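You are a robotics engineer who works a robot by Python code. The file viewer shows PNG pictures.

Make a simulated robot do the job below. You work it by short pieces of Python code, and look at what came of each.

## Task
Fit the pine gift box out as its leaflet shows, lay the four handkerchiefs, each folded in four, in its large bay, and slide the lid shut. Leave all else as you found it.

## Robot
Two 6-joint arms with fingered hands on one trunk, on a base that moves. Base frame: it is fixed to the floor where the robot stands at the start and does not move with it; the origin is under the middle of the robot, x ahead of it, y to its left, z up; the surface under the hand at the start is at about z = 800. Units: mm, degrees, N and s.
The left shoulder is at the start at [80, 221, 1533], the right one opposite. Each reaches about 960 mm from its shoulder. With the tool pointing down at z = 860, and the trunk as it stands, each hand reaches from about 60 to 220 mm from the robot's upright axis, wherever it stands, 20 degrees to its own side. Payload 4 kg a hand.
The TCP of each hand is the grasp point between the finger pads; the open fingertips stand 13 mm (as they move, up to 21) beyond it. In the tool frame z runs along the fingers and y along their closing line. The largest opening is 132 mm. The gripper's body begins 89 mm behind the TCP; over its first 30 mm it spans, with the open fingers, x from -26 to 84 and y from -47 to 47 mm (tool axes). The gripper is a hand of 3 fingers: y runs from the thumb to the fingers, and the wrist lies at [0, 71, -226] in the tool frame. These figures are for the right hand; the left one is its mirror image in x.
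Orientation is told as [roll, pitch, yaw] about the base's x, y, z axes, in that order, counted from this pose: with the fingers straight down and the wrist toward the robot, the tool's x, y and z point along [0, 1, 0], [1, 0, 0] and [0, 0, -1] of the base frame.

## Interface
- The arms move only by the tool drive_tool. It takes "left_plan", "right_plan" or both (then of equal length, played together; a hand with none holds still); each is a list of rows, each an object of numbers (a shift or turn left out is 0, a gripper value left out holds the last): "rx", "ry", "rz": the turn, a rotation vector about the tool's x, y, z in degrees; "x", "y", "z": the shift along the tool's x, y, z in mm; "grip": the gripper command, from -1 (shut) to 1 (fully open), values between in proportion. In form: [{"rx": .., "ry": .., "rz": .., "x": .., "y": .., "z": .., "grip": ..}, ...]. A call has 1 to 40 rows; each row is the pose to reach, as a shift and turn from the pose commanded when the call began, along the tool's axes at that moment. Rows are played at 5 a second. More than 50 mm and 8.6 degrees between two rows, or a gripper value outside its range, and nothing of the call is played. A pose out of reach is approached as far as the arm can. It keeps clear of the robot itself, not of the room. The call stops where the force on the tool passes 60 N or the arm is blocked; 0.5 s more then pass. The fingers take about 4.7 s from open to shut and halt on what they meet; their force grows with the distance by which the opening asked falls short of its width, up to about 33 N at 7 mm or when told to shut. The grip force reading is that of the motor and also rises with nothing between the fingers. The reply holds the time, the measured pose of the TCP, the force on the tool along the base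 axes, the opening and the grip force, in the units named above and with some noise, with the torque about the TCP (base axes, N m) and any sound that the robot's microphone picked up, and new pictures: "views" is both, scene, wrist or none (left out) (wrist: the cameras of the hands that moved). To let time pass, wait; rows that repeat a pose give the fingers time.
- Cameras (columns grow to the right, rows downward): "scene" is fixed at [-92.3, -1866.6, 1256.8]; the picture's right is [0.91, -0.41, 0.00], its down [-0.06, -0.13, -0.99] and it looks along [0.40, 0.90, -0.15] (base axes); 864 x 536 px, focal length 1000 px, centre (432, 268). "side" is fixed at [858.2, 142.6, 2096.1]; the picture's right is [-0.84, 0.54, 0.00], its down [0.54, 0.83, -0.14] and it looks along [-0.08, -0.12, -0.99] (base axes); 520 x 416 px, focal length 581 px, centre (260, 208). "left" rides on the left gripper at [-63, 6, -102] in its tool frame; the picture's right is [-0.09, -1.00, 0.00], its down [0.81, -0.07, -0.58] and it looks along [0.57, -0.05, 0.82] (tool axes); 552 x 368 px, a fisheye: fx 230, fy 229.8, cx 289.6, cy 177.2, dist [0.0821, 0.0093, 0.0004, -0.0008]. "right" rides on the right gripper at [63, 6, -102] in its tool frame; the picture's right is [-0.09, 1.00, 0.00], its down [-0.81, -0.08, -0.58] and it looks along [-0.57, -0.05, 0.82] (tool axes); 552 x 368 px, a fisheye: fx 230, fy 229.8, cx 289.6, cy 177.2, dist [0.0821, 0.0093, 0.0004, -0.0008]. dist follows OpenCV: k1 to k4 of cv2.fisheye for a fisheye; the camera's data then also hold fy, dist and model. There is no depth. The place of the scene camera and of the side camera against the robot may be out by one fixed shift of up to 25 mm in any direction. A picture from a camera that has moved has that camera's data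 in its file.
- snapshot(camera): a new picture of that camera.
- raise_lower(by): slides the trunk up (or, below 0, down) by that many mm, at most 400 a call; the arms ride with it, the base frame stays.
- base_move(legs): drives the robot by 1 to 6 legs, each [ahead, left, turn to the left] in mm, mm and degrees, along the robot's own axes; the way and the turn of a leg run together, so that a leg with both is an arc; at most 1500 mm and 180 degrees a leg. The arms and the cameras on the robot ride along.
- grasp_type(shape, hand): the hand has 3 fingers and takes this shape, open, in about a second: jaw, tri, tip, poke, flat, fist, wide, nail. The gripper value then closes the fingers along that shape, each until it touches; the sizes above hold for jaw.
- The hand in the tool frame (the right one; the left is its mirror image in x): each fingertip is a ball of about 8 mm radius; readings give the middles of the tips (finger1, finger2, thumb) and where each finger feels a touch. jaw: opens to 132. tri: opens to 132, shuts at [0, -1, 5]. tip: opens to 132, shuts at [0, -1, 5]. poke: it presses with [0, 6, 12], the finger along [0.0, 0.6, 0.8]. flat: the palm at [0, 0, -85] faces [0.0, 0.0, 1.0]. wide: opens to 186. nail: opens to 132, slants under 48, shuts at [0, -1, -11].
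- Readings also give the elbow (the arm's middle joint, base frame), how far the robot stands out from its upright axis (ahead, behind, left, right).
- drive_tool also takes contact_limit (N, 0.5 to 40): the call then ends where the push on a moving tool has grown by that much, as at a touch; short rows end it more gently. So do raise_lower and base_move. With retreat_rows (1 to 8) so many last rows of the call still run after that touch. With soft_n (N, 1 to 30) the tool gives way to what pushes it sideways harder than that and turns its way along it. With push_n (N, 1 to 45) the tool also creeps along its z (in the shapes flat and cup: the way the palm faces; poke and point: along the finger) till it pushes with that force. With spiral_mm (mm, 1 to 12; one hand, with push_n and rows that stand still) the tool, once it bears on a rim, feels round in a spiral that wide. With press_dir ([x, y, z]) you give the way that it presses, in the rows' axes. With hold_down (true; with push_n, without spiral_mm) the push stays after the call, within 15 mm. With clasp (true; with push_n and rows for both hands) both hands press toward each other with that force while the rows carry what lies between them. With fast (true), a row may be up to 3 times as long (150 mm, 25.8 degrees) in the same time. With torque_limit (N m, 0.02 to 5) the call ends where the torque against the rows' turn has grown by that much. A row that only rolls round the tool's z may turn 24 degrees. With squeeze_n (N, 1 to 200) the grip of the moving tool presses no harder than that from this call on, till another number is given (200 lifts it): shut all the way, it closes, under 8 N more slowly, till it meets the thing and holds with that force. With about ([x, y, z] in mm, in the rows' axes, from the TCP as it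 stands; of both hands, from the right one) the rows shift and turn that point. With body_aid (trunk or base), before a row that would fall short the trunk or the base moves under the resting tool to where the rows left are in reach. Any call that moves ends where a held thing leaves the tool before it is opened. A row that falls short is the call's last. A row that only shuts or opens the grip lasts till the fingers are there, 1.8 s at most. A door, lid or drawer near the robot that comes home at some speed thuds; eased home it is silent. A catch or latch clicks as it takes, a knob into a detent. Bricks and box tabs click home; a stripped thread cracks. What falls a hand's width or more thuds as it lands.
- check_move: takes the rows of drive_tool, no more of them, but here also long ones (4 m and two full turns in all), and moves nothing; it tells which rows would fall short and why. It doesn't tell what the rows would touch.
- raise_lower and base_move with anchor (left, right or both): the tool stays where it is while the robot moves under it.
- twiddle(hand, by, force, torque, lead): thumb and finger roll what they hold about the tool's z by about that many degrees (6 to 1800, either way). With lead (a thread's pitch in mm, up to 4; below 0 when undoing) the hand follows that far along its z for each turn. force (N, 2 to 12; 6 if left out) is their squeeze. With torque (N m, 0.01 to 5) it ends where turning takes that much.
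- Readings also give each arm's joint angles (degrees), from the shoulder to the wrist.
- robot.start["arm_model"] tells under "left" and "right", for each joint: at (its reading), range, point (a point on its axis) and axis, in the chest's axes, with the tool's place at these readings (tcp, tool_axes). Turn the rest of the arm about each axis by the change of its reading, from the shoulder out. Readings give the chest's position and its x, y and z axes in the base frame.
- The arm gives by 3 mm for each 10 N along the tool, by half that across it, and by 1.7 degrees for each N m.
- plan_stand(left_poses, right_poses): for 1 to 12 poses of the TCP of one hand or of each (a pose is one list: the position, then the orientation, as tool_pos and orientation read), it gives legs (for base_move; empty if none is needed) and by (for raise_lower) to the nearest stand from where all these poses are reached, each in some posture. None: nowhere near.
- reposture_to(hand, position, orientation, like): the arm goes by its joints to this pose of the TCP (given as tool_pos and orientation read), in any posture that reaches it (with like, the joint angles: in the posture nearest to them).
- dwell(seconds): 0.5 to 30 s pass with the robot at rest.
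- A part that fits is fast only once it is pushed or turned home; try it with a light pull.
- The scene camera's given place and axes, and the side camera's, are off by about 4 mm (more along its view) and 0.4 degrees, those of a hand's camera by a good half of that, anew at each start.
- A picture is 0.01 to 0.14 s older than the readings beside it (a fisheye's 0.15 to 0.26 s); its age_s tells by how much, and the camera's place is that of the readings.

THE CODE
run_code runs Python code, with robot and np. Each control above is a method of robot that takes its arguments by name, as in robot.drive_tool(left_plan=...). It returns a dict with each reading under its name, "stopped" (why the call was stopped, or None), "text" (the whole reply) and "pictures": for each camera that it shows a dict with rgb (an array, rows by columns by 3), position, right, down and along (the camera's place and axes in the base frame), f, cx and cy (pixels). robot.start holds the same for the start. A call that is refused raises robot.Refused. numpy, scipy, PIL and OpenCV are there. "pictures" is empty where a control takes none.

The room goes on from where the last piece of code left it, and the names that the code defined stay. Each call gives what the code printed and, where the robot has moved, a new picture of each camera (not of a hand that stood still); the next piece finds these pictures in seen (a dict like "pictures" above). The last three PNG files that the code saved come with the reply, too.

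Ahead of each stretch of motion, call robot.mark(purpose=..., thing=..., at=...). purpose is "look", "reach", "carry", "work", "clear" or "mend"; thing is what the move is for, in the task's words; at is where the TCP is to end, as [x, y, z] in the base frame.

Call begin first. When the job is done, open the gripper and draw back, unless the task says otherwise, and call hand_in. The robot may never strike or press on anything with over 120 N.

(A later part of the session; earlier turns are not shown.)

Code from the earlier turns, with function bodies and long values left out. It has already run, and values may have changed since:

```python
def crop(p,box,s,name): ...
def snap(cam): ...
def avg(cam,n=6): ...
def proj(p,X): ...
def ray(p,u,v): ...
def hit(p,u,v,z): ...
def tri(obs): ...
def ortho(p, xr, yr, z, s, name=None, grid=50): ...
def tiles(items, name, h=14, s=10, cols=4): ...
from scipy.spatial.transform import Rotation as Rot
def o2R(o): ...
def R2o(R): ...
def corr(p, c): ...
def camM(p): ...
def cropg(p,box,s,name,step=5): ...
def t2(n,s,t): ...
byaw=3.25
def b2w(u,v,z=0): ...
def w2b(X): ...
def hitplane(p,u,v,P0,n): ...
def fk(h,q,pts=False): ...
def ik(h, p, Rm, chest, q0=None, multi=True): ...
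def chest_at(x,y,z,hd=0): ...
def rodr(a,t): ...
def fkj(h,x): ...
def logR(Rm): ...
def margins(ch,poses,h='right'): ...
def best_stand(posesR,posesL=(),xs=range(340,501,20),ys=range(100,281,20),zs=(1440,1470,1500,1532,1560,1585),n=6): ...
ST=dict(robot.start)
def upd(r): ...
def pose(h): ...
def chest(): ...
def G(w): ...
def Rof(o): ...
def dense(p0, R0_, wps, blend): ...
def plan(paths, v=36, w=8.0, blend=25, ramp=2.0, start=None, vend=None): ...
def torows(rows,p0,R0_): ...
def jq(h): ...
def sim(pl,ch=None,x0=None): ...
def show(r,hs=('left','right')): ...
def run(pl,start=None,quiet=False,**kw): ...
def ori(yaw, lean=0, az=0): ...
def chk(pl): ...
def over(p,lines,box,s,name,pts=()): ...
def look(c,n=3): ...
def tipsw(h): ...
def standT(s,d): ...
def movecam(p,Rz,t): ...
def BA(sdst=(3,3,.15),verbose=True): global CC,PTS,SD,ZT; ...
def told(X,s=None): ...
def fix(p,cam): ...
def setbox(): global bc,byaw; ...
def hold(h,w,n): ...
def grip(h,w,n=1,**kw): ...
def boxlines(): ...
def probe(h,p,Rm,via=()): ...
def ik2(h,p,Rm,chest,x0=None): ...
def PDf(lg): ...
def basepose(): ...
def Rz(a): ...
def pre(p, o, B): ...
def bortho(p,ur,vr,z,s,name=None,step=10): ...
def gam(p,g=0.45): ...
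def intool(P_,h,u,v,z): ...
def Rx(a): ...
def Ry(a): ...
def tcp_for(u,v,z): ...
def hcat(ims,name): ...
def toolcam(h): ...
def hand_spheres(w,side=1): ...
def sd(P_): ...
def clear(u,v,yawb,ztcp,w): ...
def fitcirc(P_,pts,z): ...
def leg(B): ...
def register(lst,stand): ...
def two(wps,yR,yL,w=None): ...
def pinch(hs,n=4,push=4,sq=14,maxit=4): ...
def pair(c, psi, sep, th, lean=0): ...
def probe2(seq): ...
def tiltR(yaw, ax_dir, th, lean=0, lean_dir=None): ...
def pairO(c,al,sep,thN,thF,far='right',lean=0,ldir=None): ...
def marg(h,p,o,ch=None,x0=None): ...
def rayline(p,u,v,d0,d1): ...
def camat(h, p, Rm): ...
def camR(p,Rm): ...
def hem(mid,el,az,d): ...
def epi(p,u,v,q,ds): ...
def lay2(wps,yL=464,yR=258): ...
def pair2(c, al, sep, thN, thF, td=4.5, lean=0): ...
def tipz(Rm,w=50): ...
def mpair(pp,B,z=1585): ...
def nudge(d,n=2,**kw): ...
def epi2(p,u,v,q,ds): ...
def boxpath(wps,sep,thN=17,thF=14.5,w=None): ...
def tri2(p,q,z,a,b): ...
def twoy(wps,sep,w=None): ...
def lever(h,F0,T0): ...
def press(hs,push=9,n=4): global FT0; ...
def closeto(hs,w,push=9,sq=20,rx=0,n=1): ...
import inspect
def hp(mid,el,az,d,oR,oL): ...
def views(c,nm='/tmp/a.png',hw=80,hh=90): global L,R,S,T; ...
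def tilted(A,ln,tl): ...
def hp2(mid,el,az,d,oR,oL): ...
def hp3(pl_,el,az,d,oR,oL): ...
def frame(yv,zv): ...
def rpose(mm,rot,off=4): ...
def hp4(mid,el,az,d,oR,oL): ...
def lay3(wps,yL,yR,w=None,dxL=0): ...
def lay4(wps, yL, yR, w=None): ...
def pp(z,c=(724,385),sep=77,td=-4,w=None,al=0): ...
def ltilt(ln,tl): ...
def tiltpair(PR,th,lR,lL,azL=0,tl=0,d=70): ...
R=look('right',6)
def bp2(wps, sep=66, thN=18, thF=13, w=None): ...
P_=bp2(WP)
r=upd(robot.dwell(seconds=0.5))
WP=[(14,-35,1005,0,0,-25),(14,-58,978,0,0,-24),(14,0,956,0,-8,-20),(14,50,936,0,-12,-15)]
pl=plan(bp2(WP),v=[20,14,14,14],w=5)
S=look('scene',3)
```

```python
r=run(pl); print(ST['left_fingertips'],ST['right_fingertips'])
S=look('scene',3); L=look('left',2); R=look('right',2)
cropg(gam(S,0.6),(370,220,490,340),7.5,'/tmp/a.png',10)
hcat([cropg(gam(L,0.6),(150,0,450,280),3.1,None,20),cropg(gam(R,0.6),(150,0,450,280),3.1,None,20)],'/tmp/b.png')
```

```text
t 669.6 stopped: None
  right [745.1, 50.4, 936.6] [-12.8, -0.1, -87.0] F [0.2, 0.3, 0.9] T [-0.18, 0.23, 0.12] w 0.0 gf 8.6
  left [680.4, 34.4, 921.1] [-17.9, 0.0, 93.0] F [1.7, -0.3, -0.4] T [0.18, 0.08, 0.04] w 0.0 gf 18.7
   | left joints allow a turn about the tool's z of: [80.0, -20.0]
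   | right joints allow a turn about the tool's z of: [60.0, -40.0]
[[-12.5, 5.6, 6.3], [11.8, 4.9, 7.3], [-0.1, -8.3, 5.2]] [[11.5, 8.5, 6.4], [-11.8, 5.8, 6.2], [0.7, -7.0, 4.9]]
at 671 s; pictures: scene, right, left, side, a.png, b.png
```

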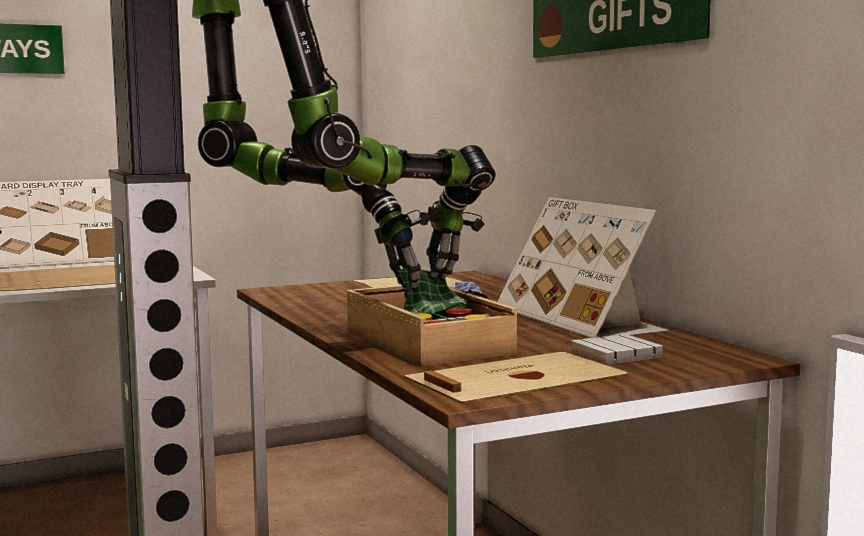

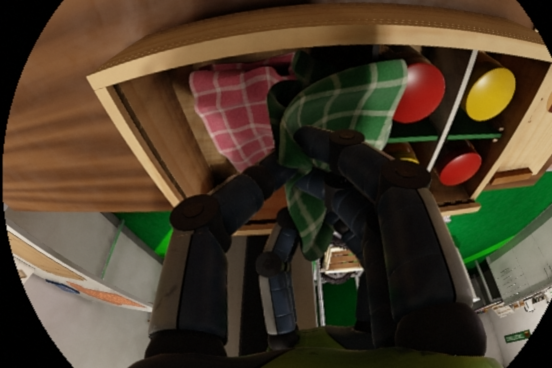

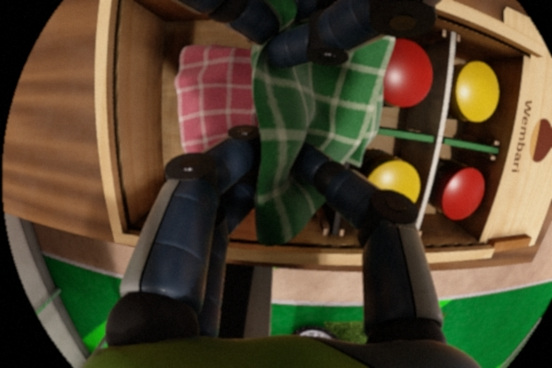

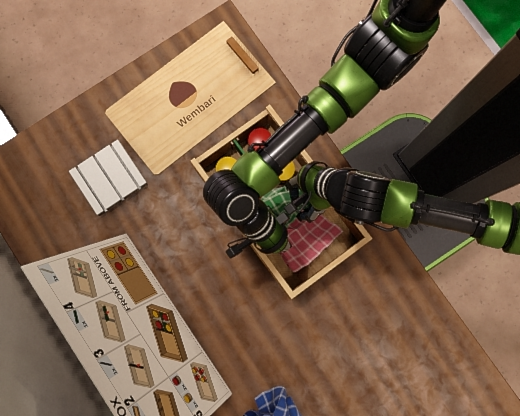

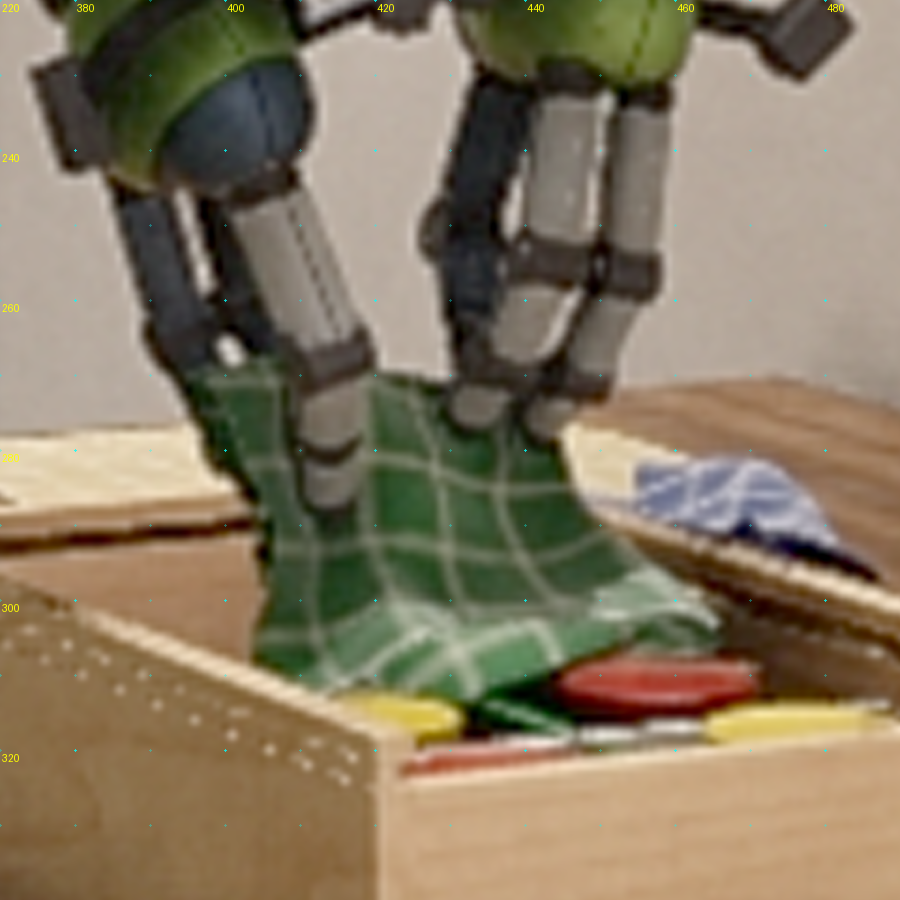

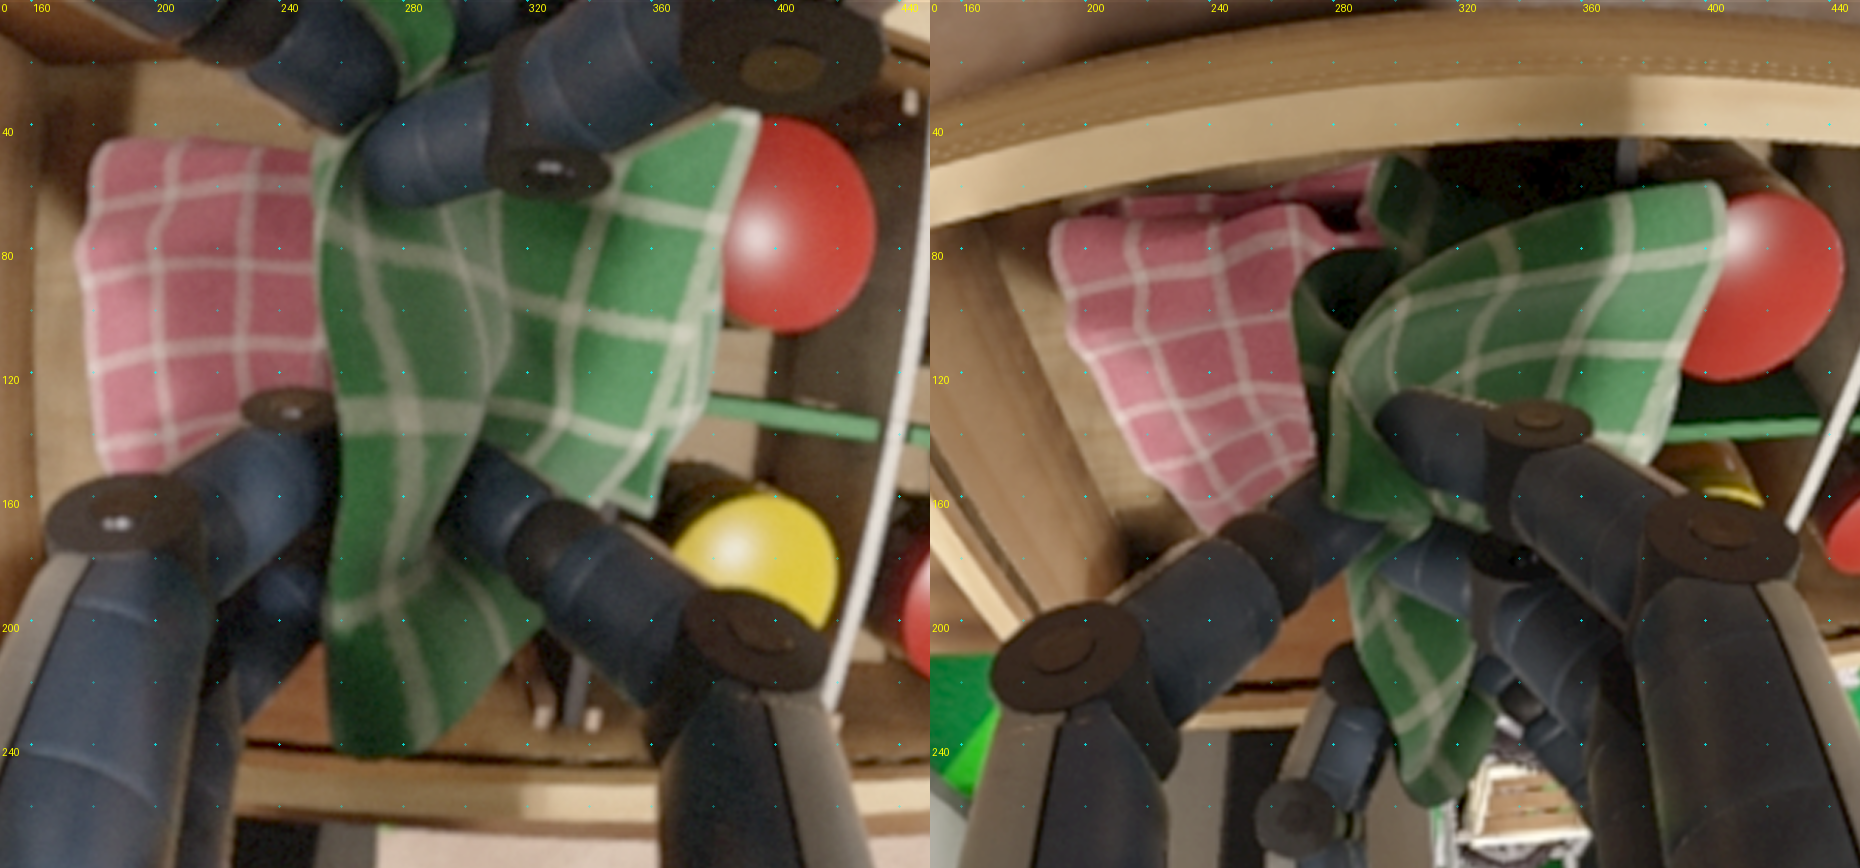

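```python
pl=plan(bp2([(14,92,912,6,-12,-12),(12,121,872,12,-12,-6)]),v=[12,10],w=5)
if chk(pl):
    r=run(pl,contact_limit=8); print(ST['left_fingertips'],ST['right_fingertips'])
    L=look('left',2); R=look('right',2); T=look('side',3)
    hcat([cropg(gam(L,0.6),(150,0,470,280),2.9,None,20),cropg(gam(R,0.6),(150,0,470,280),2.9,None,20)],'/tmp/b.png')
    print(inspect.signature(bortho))
```

```text
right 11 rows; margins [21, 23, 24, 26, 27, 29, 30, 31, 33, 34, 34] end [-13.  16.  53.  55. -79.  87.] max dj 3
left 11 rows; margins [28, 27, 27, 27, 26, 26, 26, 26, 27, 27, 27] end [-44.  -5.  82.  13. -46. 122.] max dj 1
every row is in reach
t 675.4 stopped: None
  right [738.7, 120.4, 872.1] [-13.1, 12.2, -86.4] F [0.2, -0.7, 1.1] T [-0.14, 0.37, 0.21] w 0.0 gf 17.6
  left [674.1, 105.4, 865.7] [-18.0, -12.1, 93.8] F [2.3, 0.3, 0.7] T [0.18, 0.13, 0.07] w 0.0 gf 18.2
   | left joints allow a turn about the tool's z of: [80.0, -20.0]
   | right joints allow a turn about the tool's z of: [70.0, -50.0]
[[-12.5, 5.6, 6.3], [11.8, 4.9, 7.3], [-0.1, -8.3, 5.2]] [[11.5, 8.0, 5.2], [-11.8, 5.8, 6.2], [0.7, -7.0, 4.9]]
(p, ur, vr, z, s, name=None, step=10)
at 678 s; pictures: scene, right, left, side, b.png
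```

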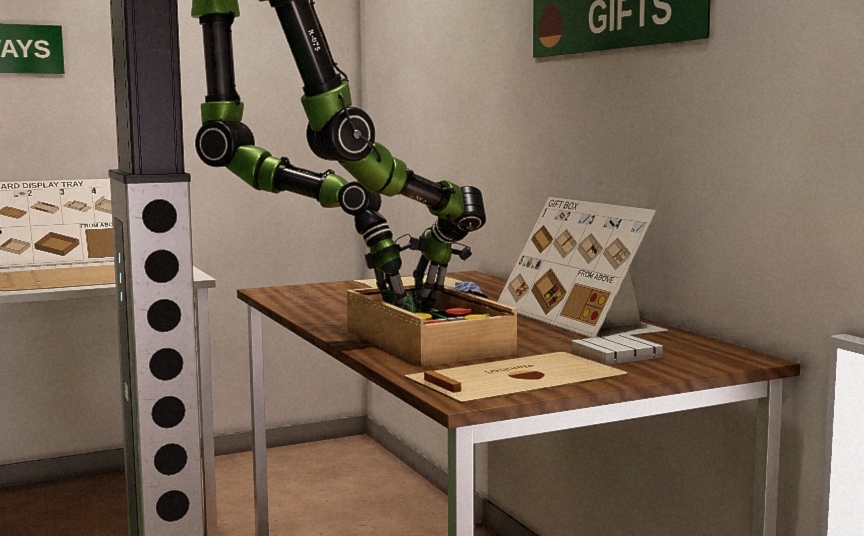

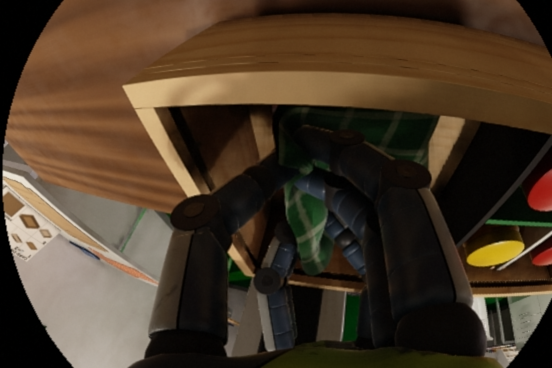

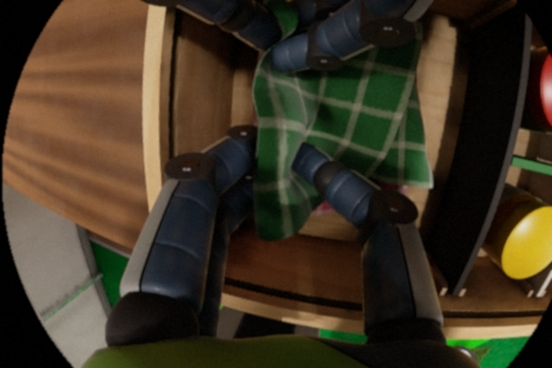

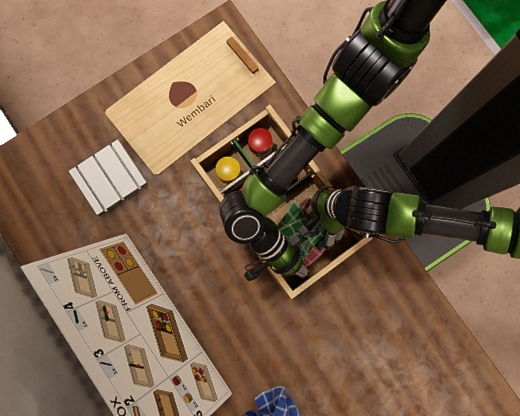

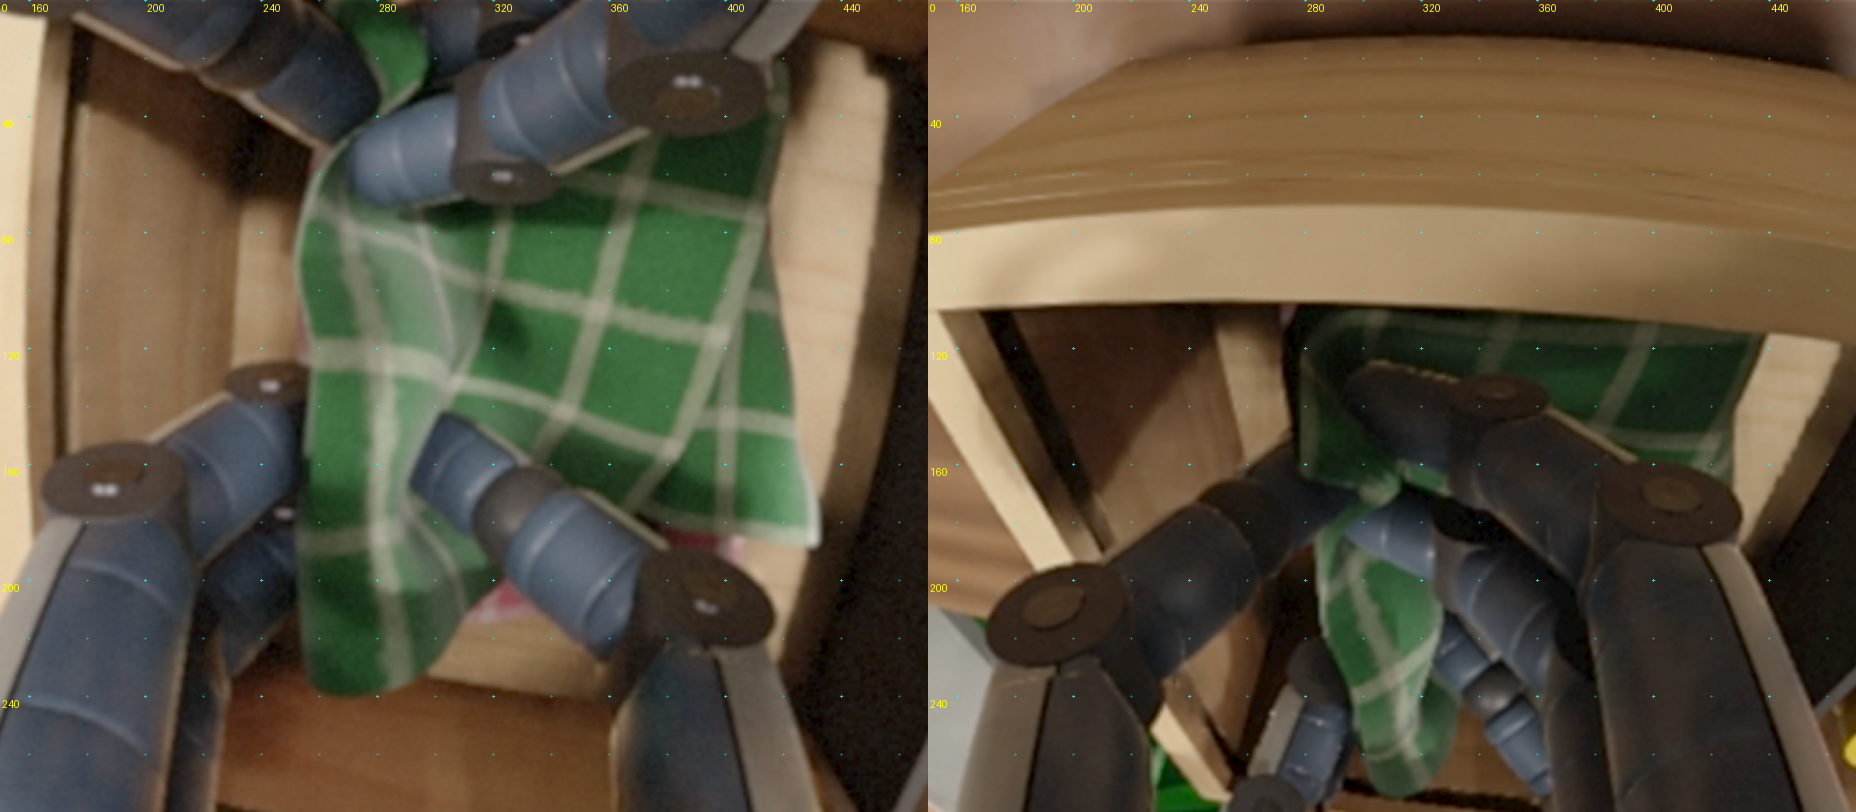

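```python
robot.mark(purpose='clear',thing='green handkerchief',at=[float(x) for x in b2w(45,115,945)])
r=upd(robot.drive_tool(left_plan=[{'grip':G(20)}],right_plan=[{'grip':G(14)}])); show(r)
pl=plan(bp2([(12,122,900,8,-8,-4),(12,118,945,0,-10,0)],w=None),v=[10,16],w=5)
r=run(pl,contact_limit=8); r=upd(robot.dwell(seconds=0.5))
L=look('left',3); R=look('right',3); T=look('side',3)
hcat([bortho(gam(L,0.6),(-100,100),(-20,175),840,4.3,None,20),bortho(gam(R,0.6),(-100,100),(-20,175),840,4.3,None,20)],'/tmp/b.png')
```

```text
t 679.5 stopped: None
  left [673.4, 105.2, 866.1] [-18.1, -12.1, 93.7] F [0.3, -1.2, 1.6] T [0.2, 0.1, 0.03] w 22.1 gf 0.1
  right [739.1, 120.6, 871.8] [-13.0, 12.2, -86.5] F [2.4, 0.6, 0.4] T [-0.1, 0.32, 0.19] w 15.0 gf 0.1
   | left_mean force: [1.43, -0.54, 1.32]
   | right_mean force: [1.32, 0.0, 0.59]
   | left joints allow a turn about the tool's z of: [80.0, -20.0]
   | right joints allow a turn about the tool's z of: [70.0, -50.0]
t 683.7 stopped: None
  right [739.4, 118.2, 944.6] [-13.0, 0.0, -86.9] F [1.6, 0.7, 0.5] T [-0.1, 0.24, 0.07] w 14.7 gf 0.0
  left [674.4, 104.6, 944.6] [-18.1, 0.1, 93.1] F [0.6, -0.7, -0.1] T [0.12, 0.08, -0.02] w 20.8 gf 0.0
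   | left joints allow a turn about the tool's z of: [90.0, -30.0]
   | right joints allow a turn about the tool's z of: [60.0, -50.0]
at 684 s; pictures: scene, right, left, side, b.png
```

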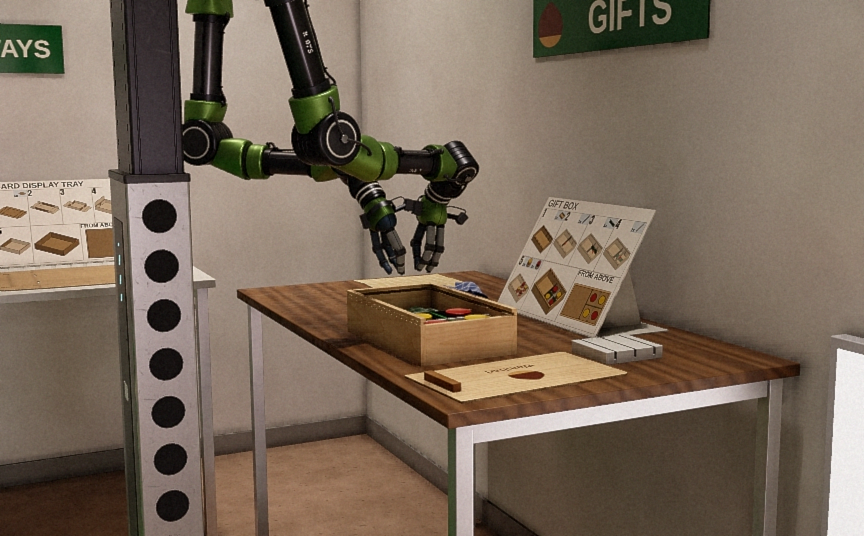

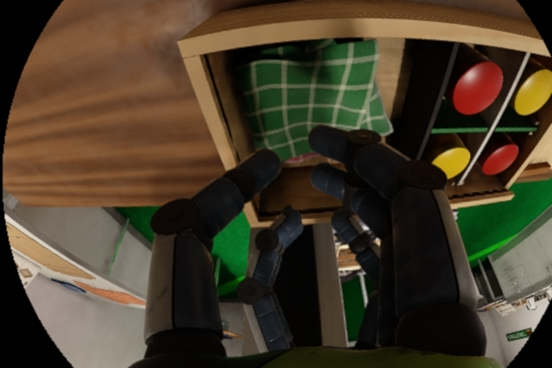

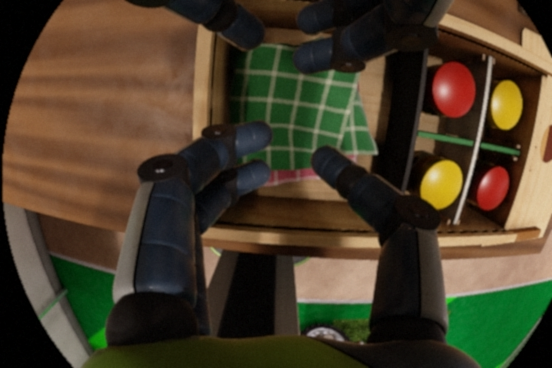

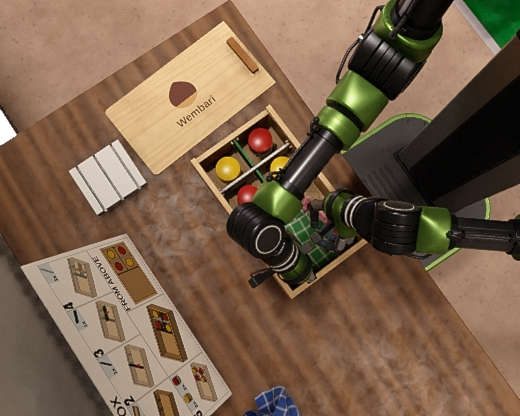

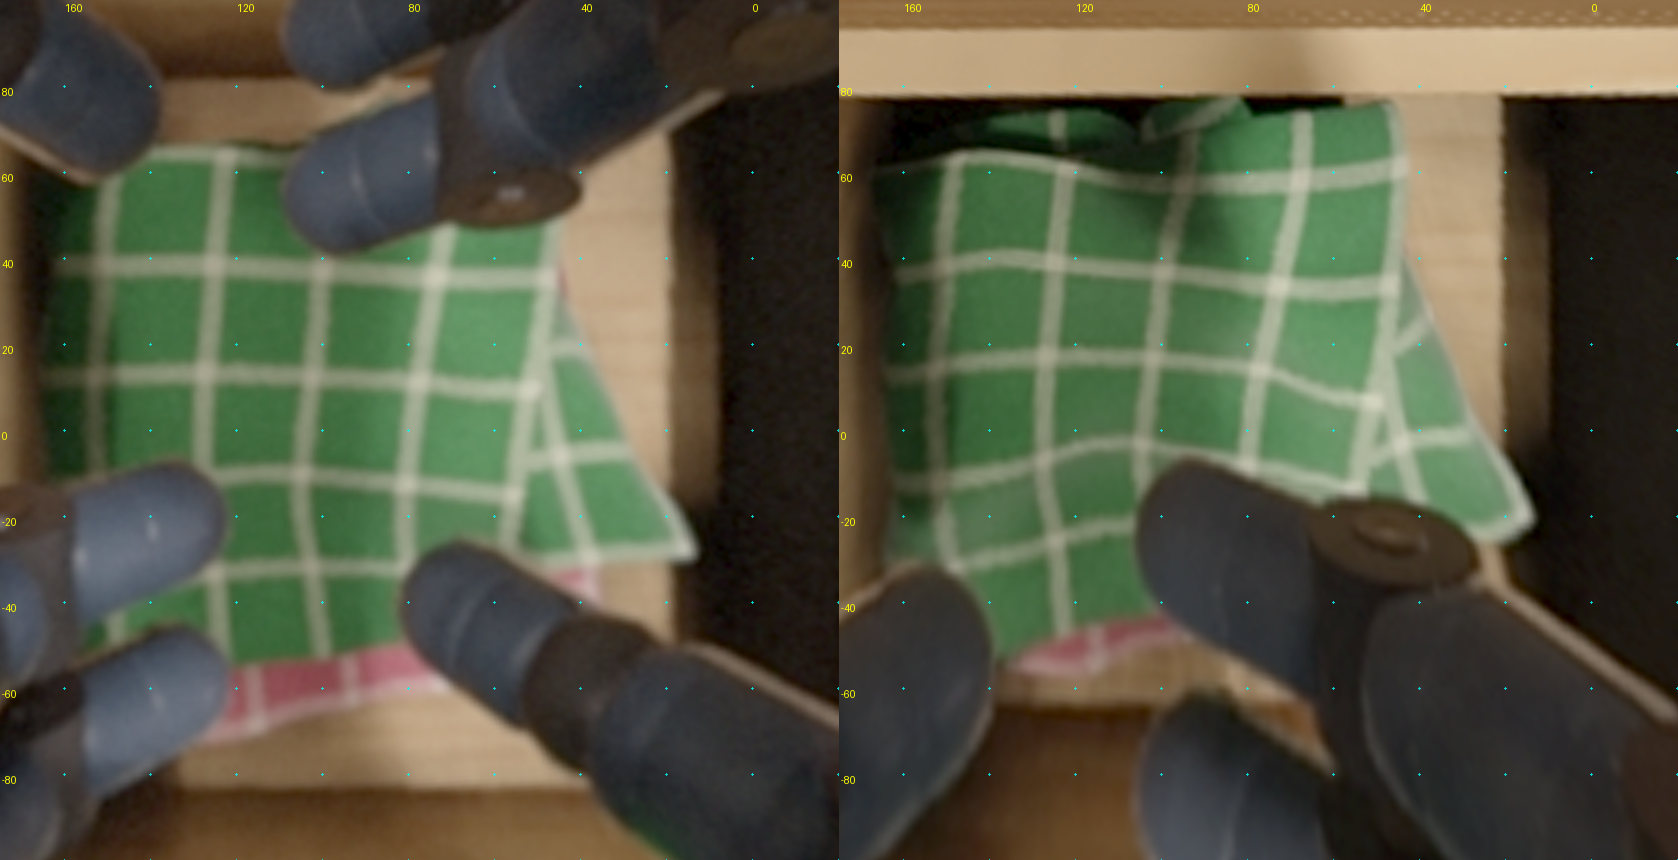

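```python
robot.mark(purpose='work',thing='green handkerchief',at=[float(x) for x in b2w(-22,56,838)])
oL=ori(93.2,5,3.2)@Rot.from_rotvec([np.radians(-2),0,0]).as_matrix()
pR,oR=pose('right')
pl=plan({'right':[(pR+[35,5,55],ori(-87,6,180),34),(pR+[60,10,85],ori(-87,5,0),34)],'left':[(b2w(-22,100,915),ori(93,14,3),20),(b2w(-22,94,850),oL,20)]},v=18,w=6)
if chk(pl):
    r=run(pl)
    L0_=look('left',3); f0=ST['left_wrist_force'][2]
    r=upd(robot.drive_tool(left_plan=[{'z':2.0*k} for k in range(1,11)],contact_limit=3)); show(r,['left'])
    r=upd(robot.dwell(seconds=0.5)); print(pose('left')[0],r['left_wrist_force'][2]-f0,r.get('left_touch'))
    L=look('left',3); T=look('side',3)
    hcat([bortho(gam(L0_,0.6),(-100,100),(-20,175),832,4.3,None,20),bortho(gam(L,0.6),(-100,100),(-20,175),830,4.3,None,20)],'/tmp/b.png')
```

```text
right 10 rows; margins [26, 25, 25, 24, 24, 25, 26, 27, 28, 28] end [-19.  10.  92.  37. -85. 107.] max dj 3
left 10 rows; margins [20, 20, 21, 22, 23, 25, 27, 29, 30, 31] end [-35.  -1.  75.  35. -50. 109.] max dj 5
every row is in reach
t 686.6 stopped: None
  right [800.2, 128.3, 1029.7] [4.9, -0.2, -87.0] F [0.0, -0.2, 0.2] T [0.0, -0.03, -0.03] w 33.9 gf 0.0
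  left [674.3, 89.8, 850.1] [-5.1, -1.7, 93.1] F [-0.4, -0.1, 0.3] T [0.03, -0.05, -0.01] w 20.8 gf 0.0
   | left joints allow a turn about the tool's z of: [310.0, -30.0]
   | right joints allow a turn about the tool's z of: [60.0, -50.0]
t 689.0 stopped: None
  left [675.3, 90.8, 830.5] [-5.1, -1.7, 93.0] F [-0.2, -0.4, 0.8] T [0.07, 0.0, 0.0] w 20.8 gf 0.1
   | left joints allow a turn about the tool's z of: [310.0, -30.0]
[675.4  90.8 830.3] 0.5 None
at 690 s; pictures: scene, right, left, side, b.png
```

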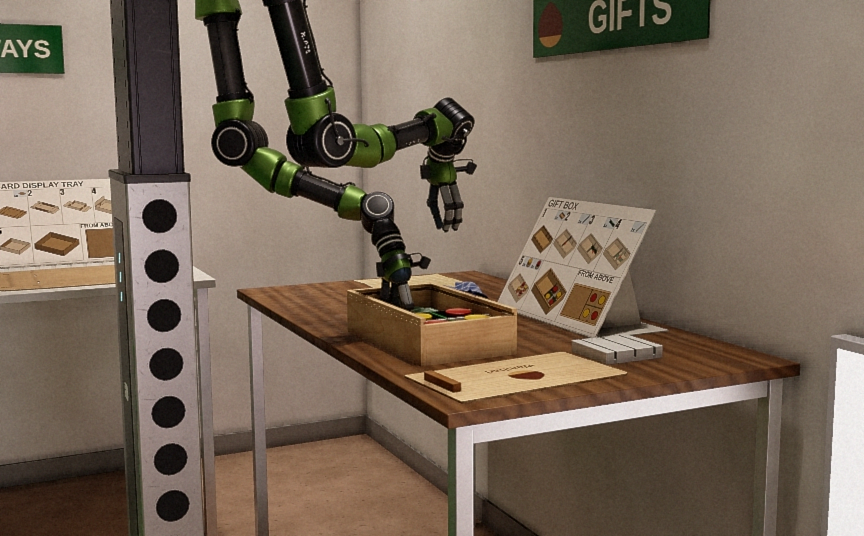

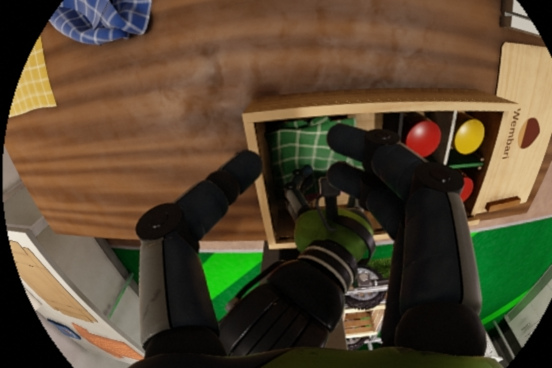

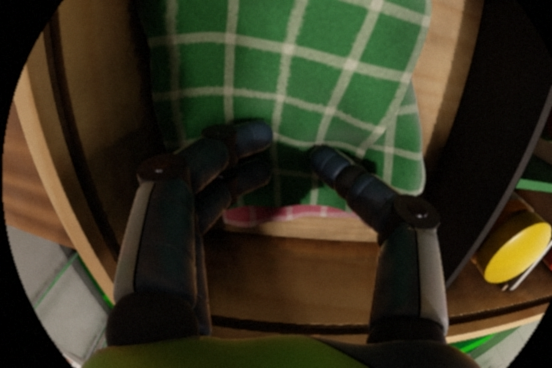

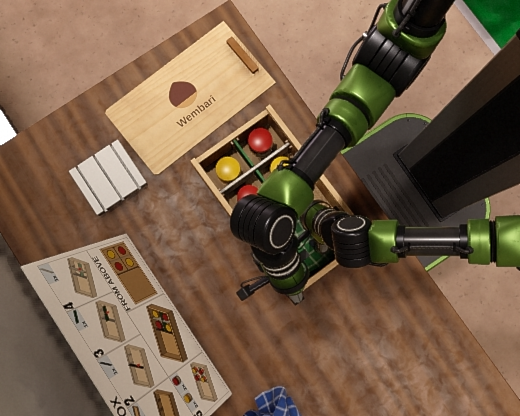

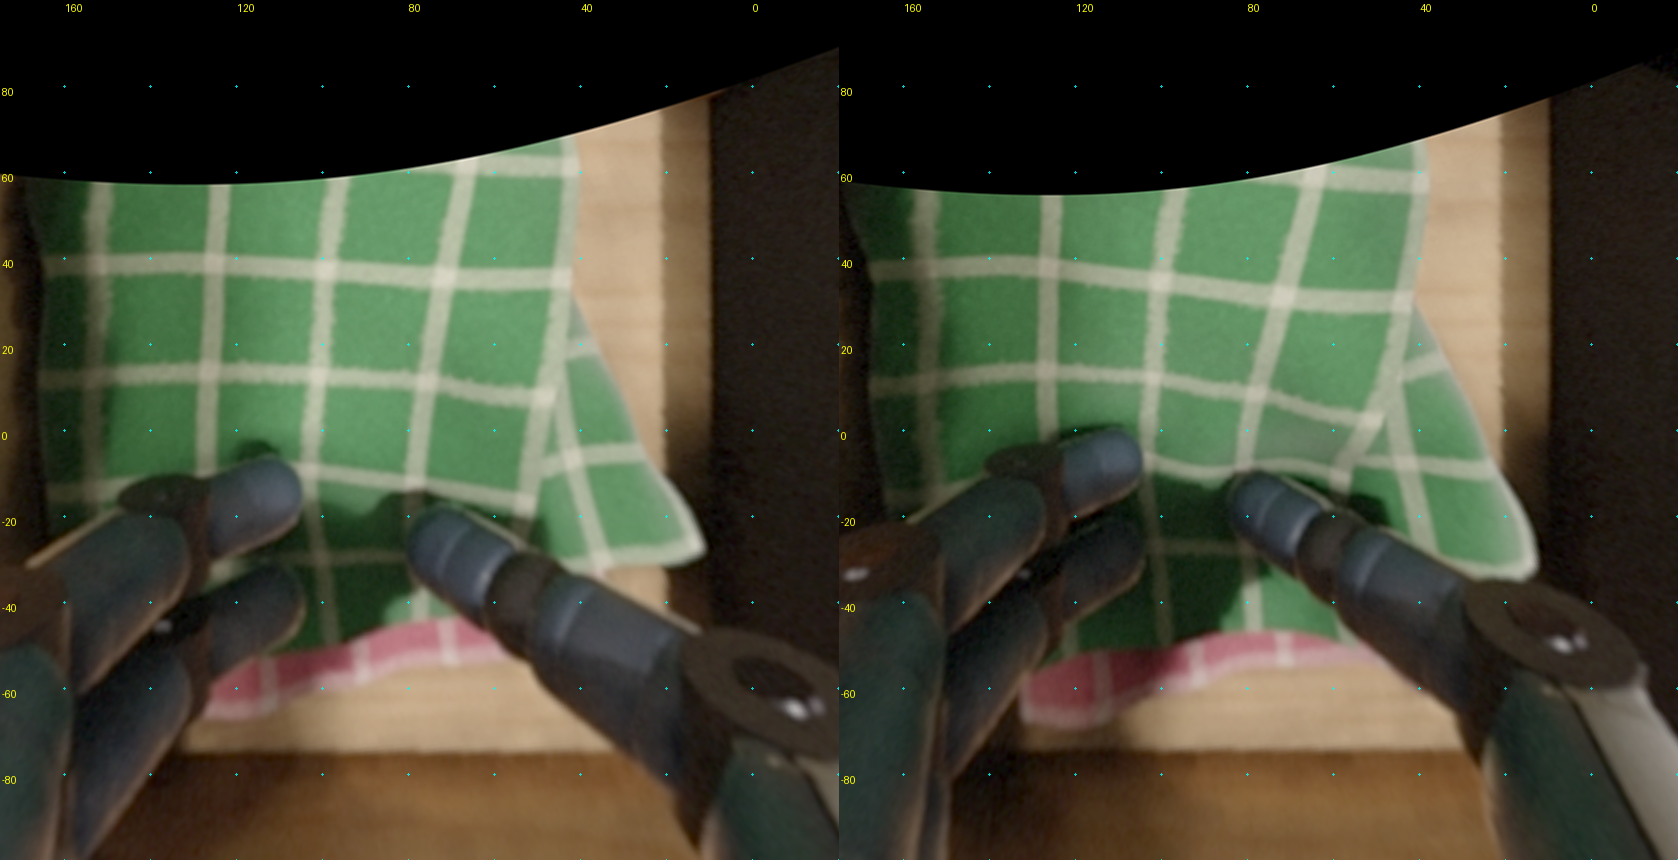

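```python
ev=b2w(0,1,0)-b2w(0,0,0); eu=b2w(1,0,0)-b2w(0,0,0)
r=nudge({'left':-18*ev+2*eu},3)
L=look('left',3); R=look('right',3)
hcat([bortho(gam(L,0.5),(-100,100),(-20,175),828,4.3,None,20),bortho(gam(R,0.5),(-100,100),(-20,175),830,4.3,None,20)],'/tmp/b.png')
```

```text
t 690.7 stopped: None
  left [678.9, 72.9, 830.1] [-5.2, -1.7, 93.1] F [0.0, 0.0, -0.1] T [0.02, 0.0, 0.0] w 20.8 gf 0.1
   | left joints allow a turn about the tool's z of: [310.0, -30.0]
at 691 s; pictures: scene, left, side, b.png
```

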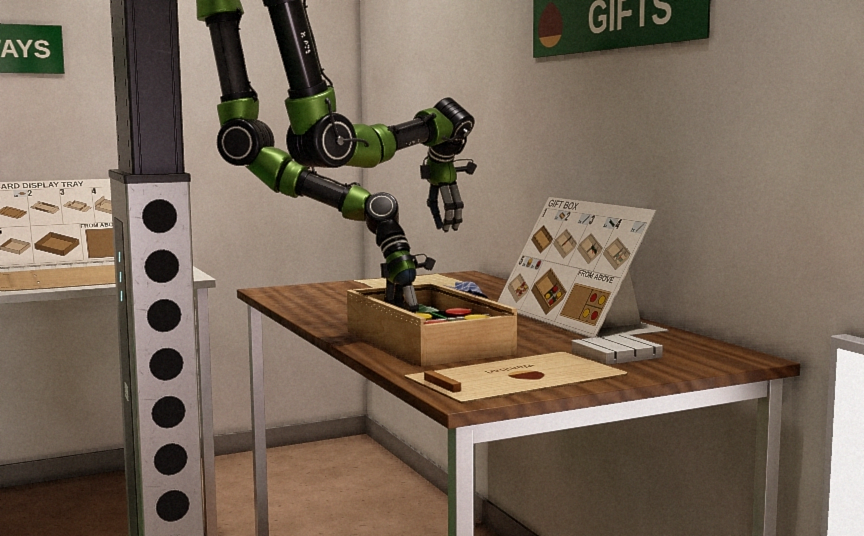

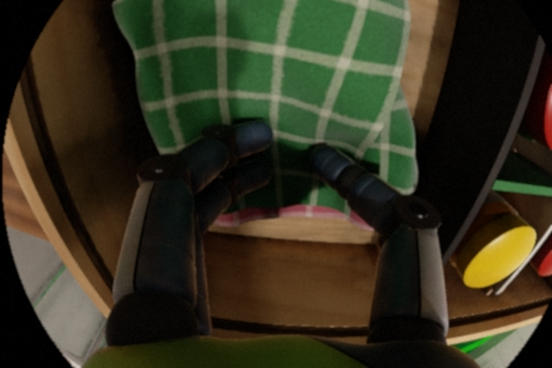

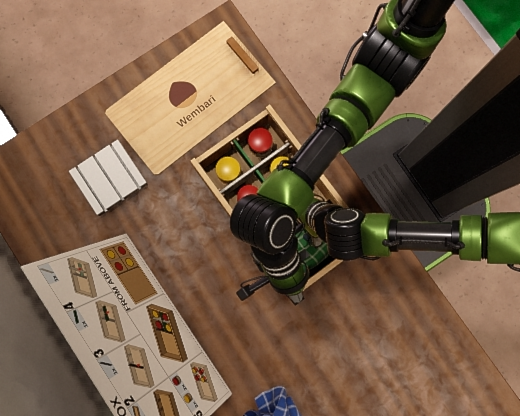

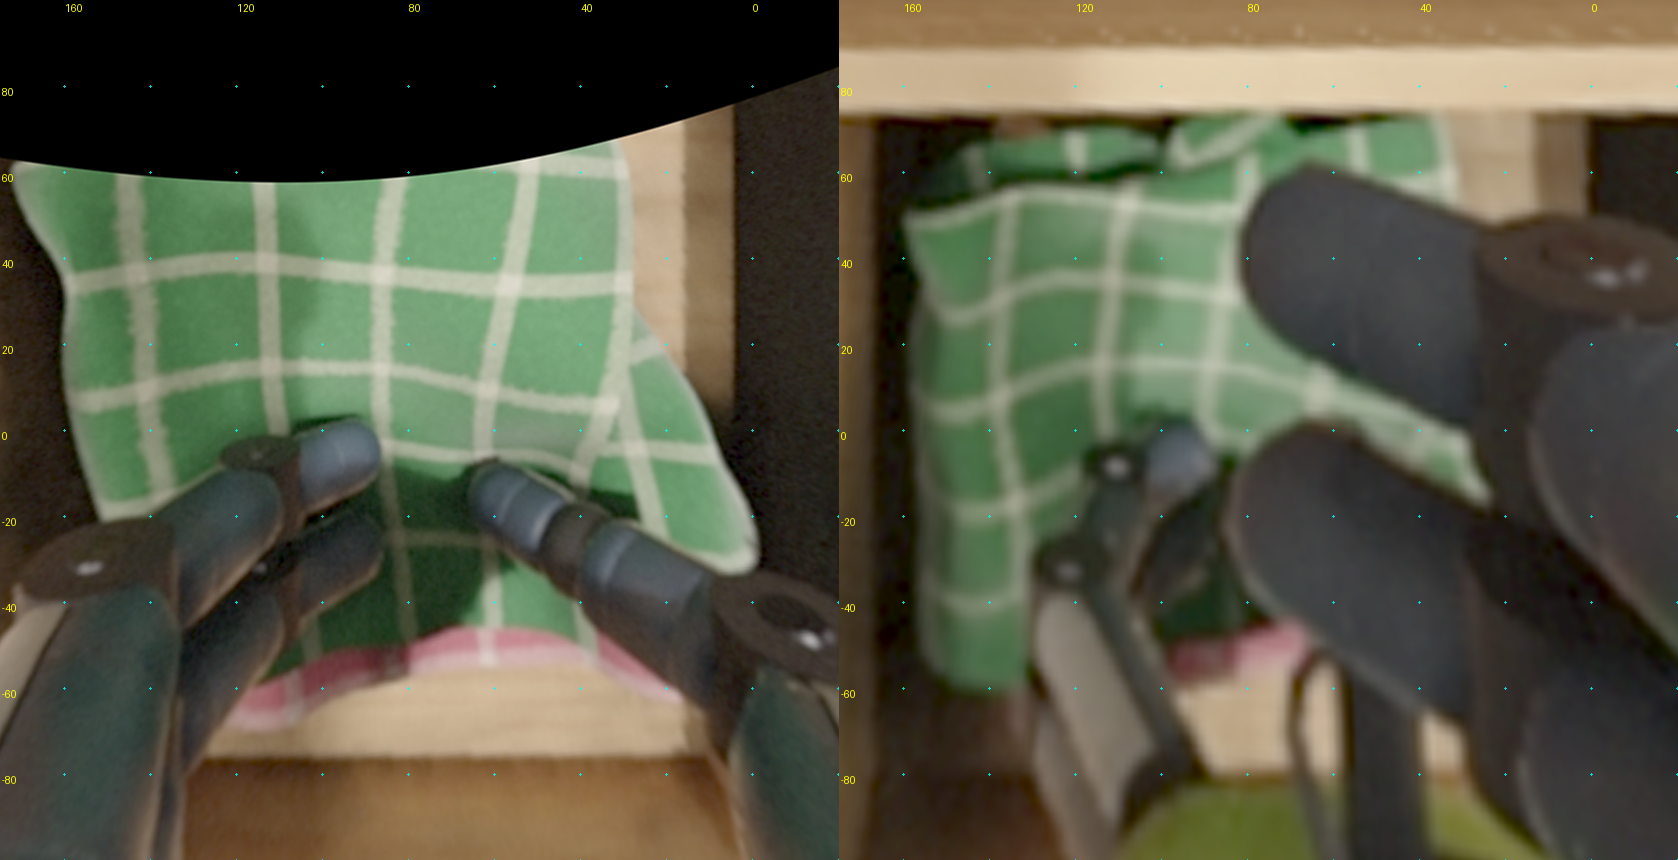

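```python
pL,oL=pose('left')
r=run(plan({'left':[(pL+[0,0,7],oL,None),(pL+[0,0,7]-14*ev+1*eu,oL,None)]},v=5,w=5,blend=3))
L=look('left',3); R=look('right',3)
hcat([bortho(gam(L,0.5),(-100,100),(-20,175),829,4.3,None,20),bortho(gam(R,0.5),(-100,100),(-20,175),830,4.3,None,20)],'/tmp/b.png')
```

```text
t 692.3 stopped: None
  left [680.4, 59.1, 837.0] [-5.1, -1.7, 93.1] F [0.0, -0.1, 0.2] T [0.04, 0.01, -0.01] w 20.8 gf 0.1
   | left joints allow a turn about the tool's z of: [310.0, -30.0]
at 692 s; pictures: scene, left, side, b.png
```

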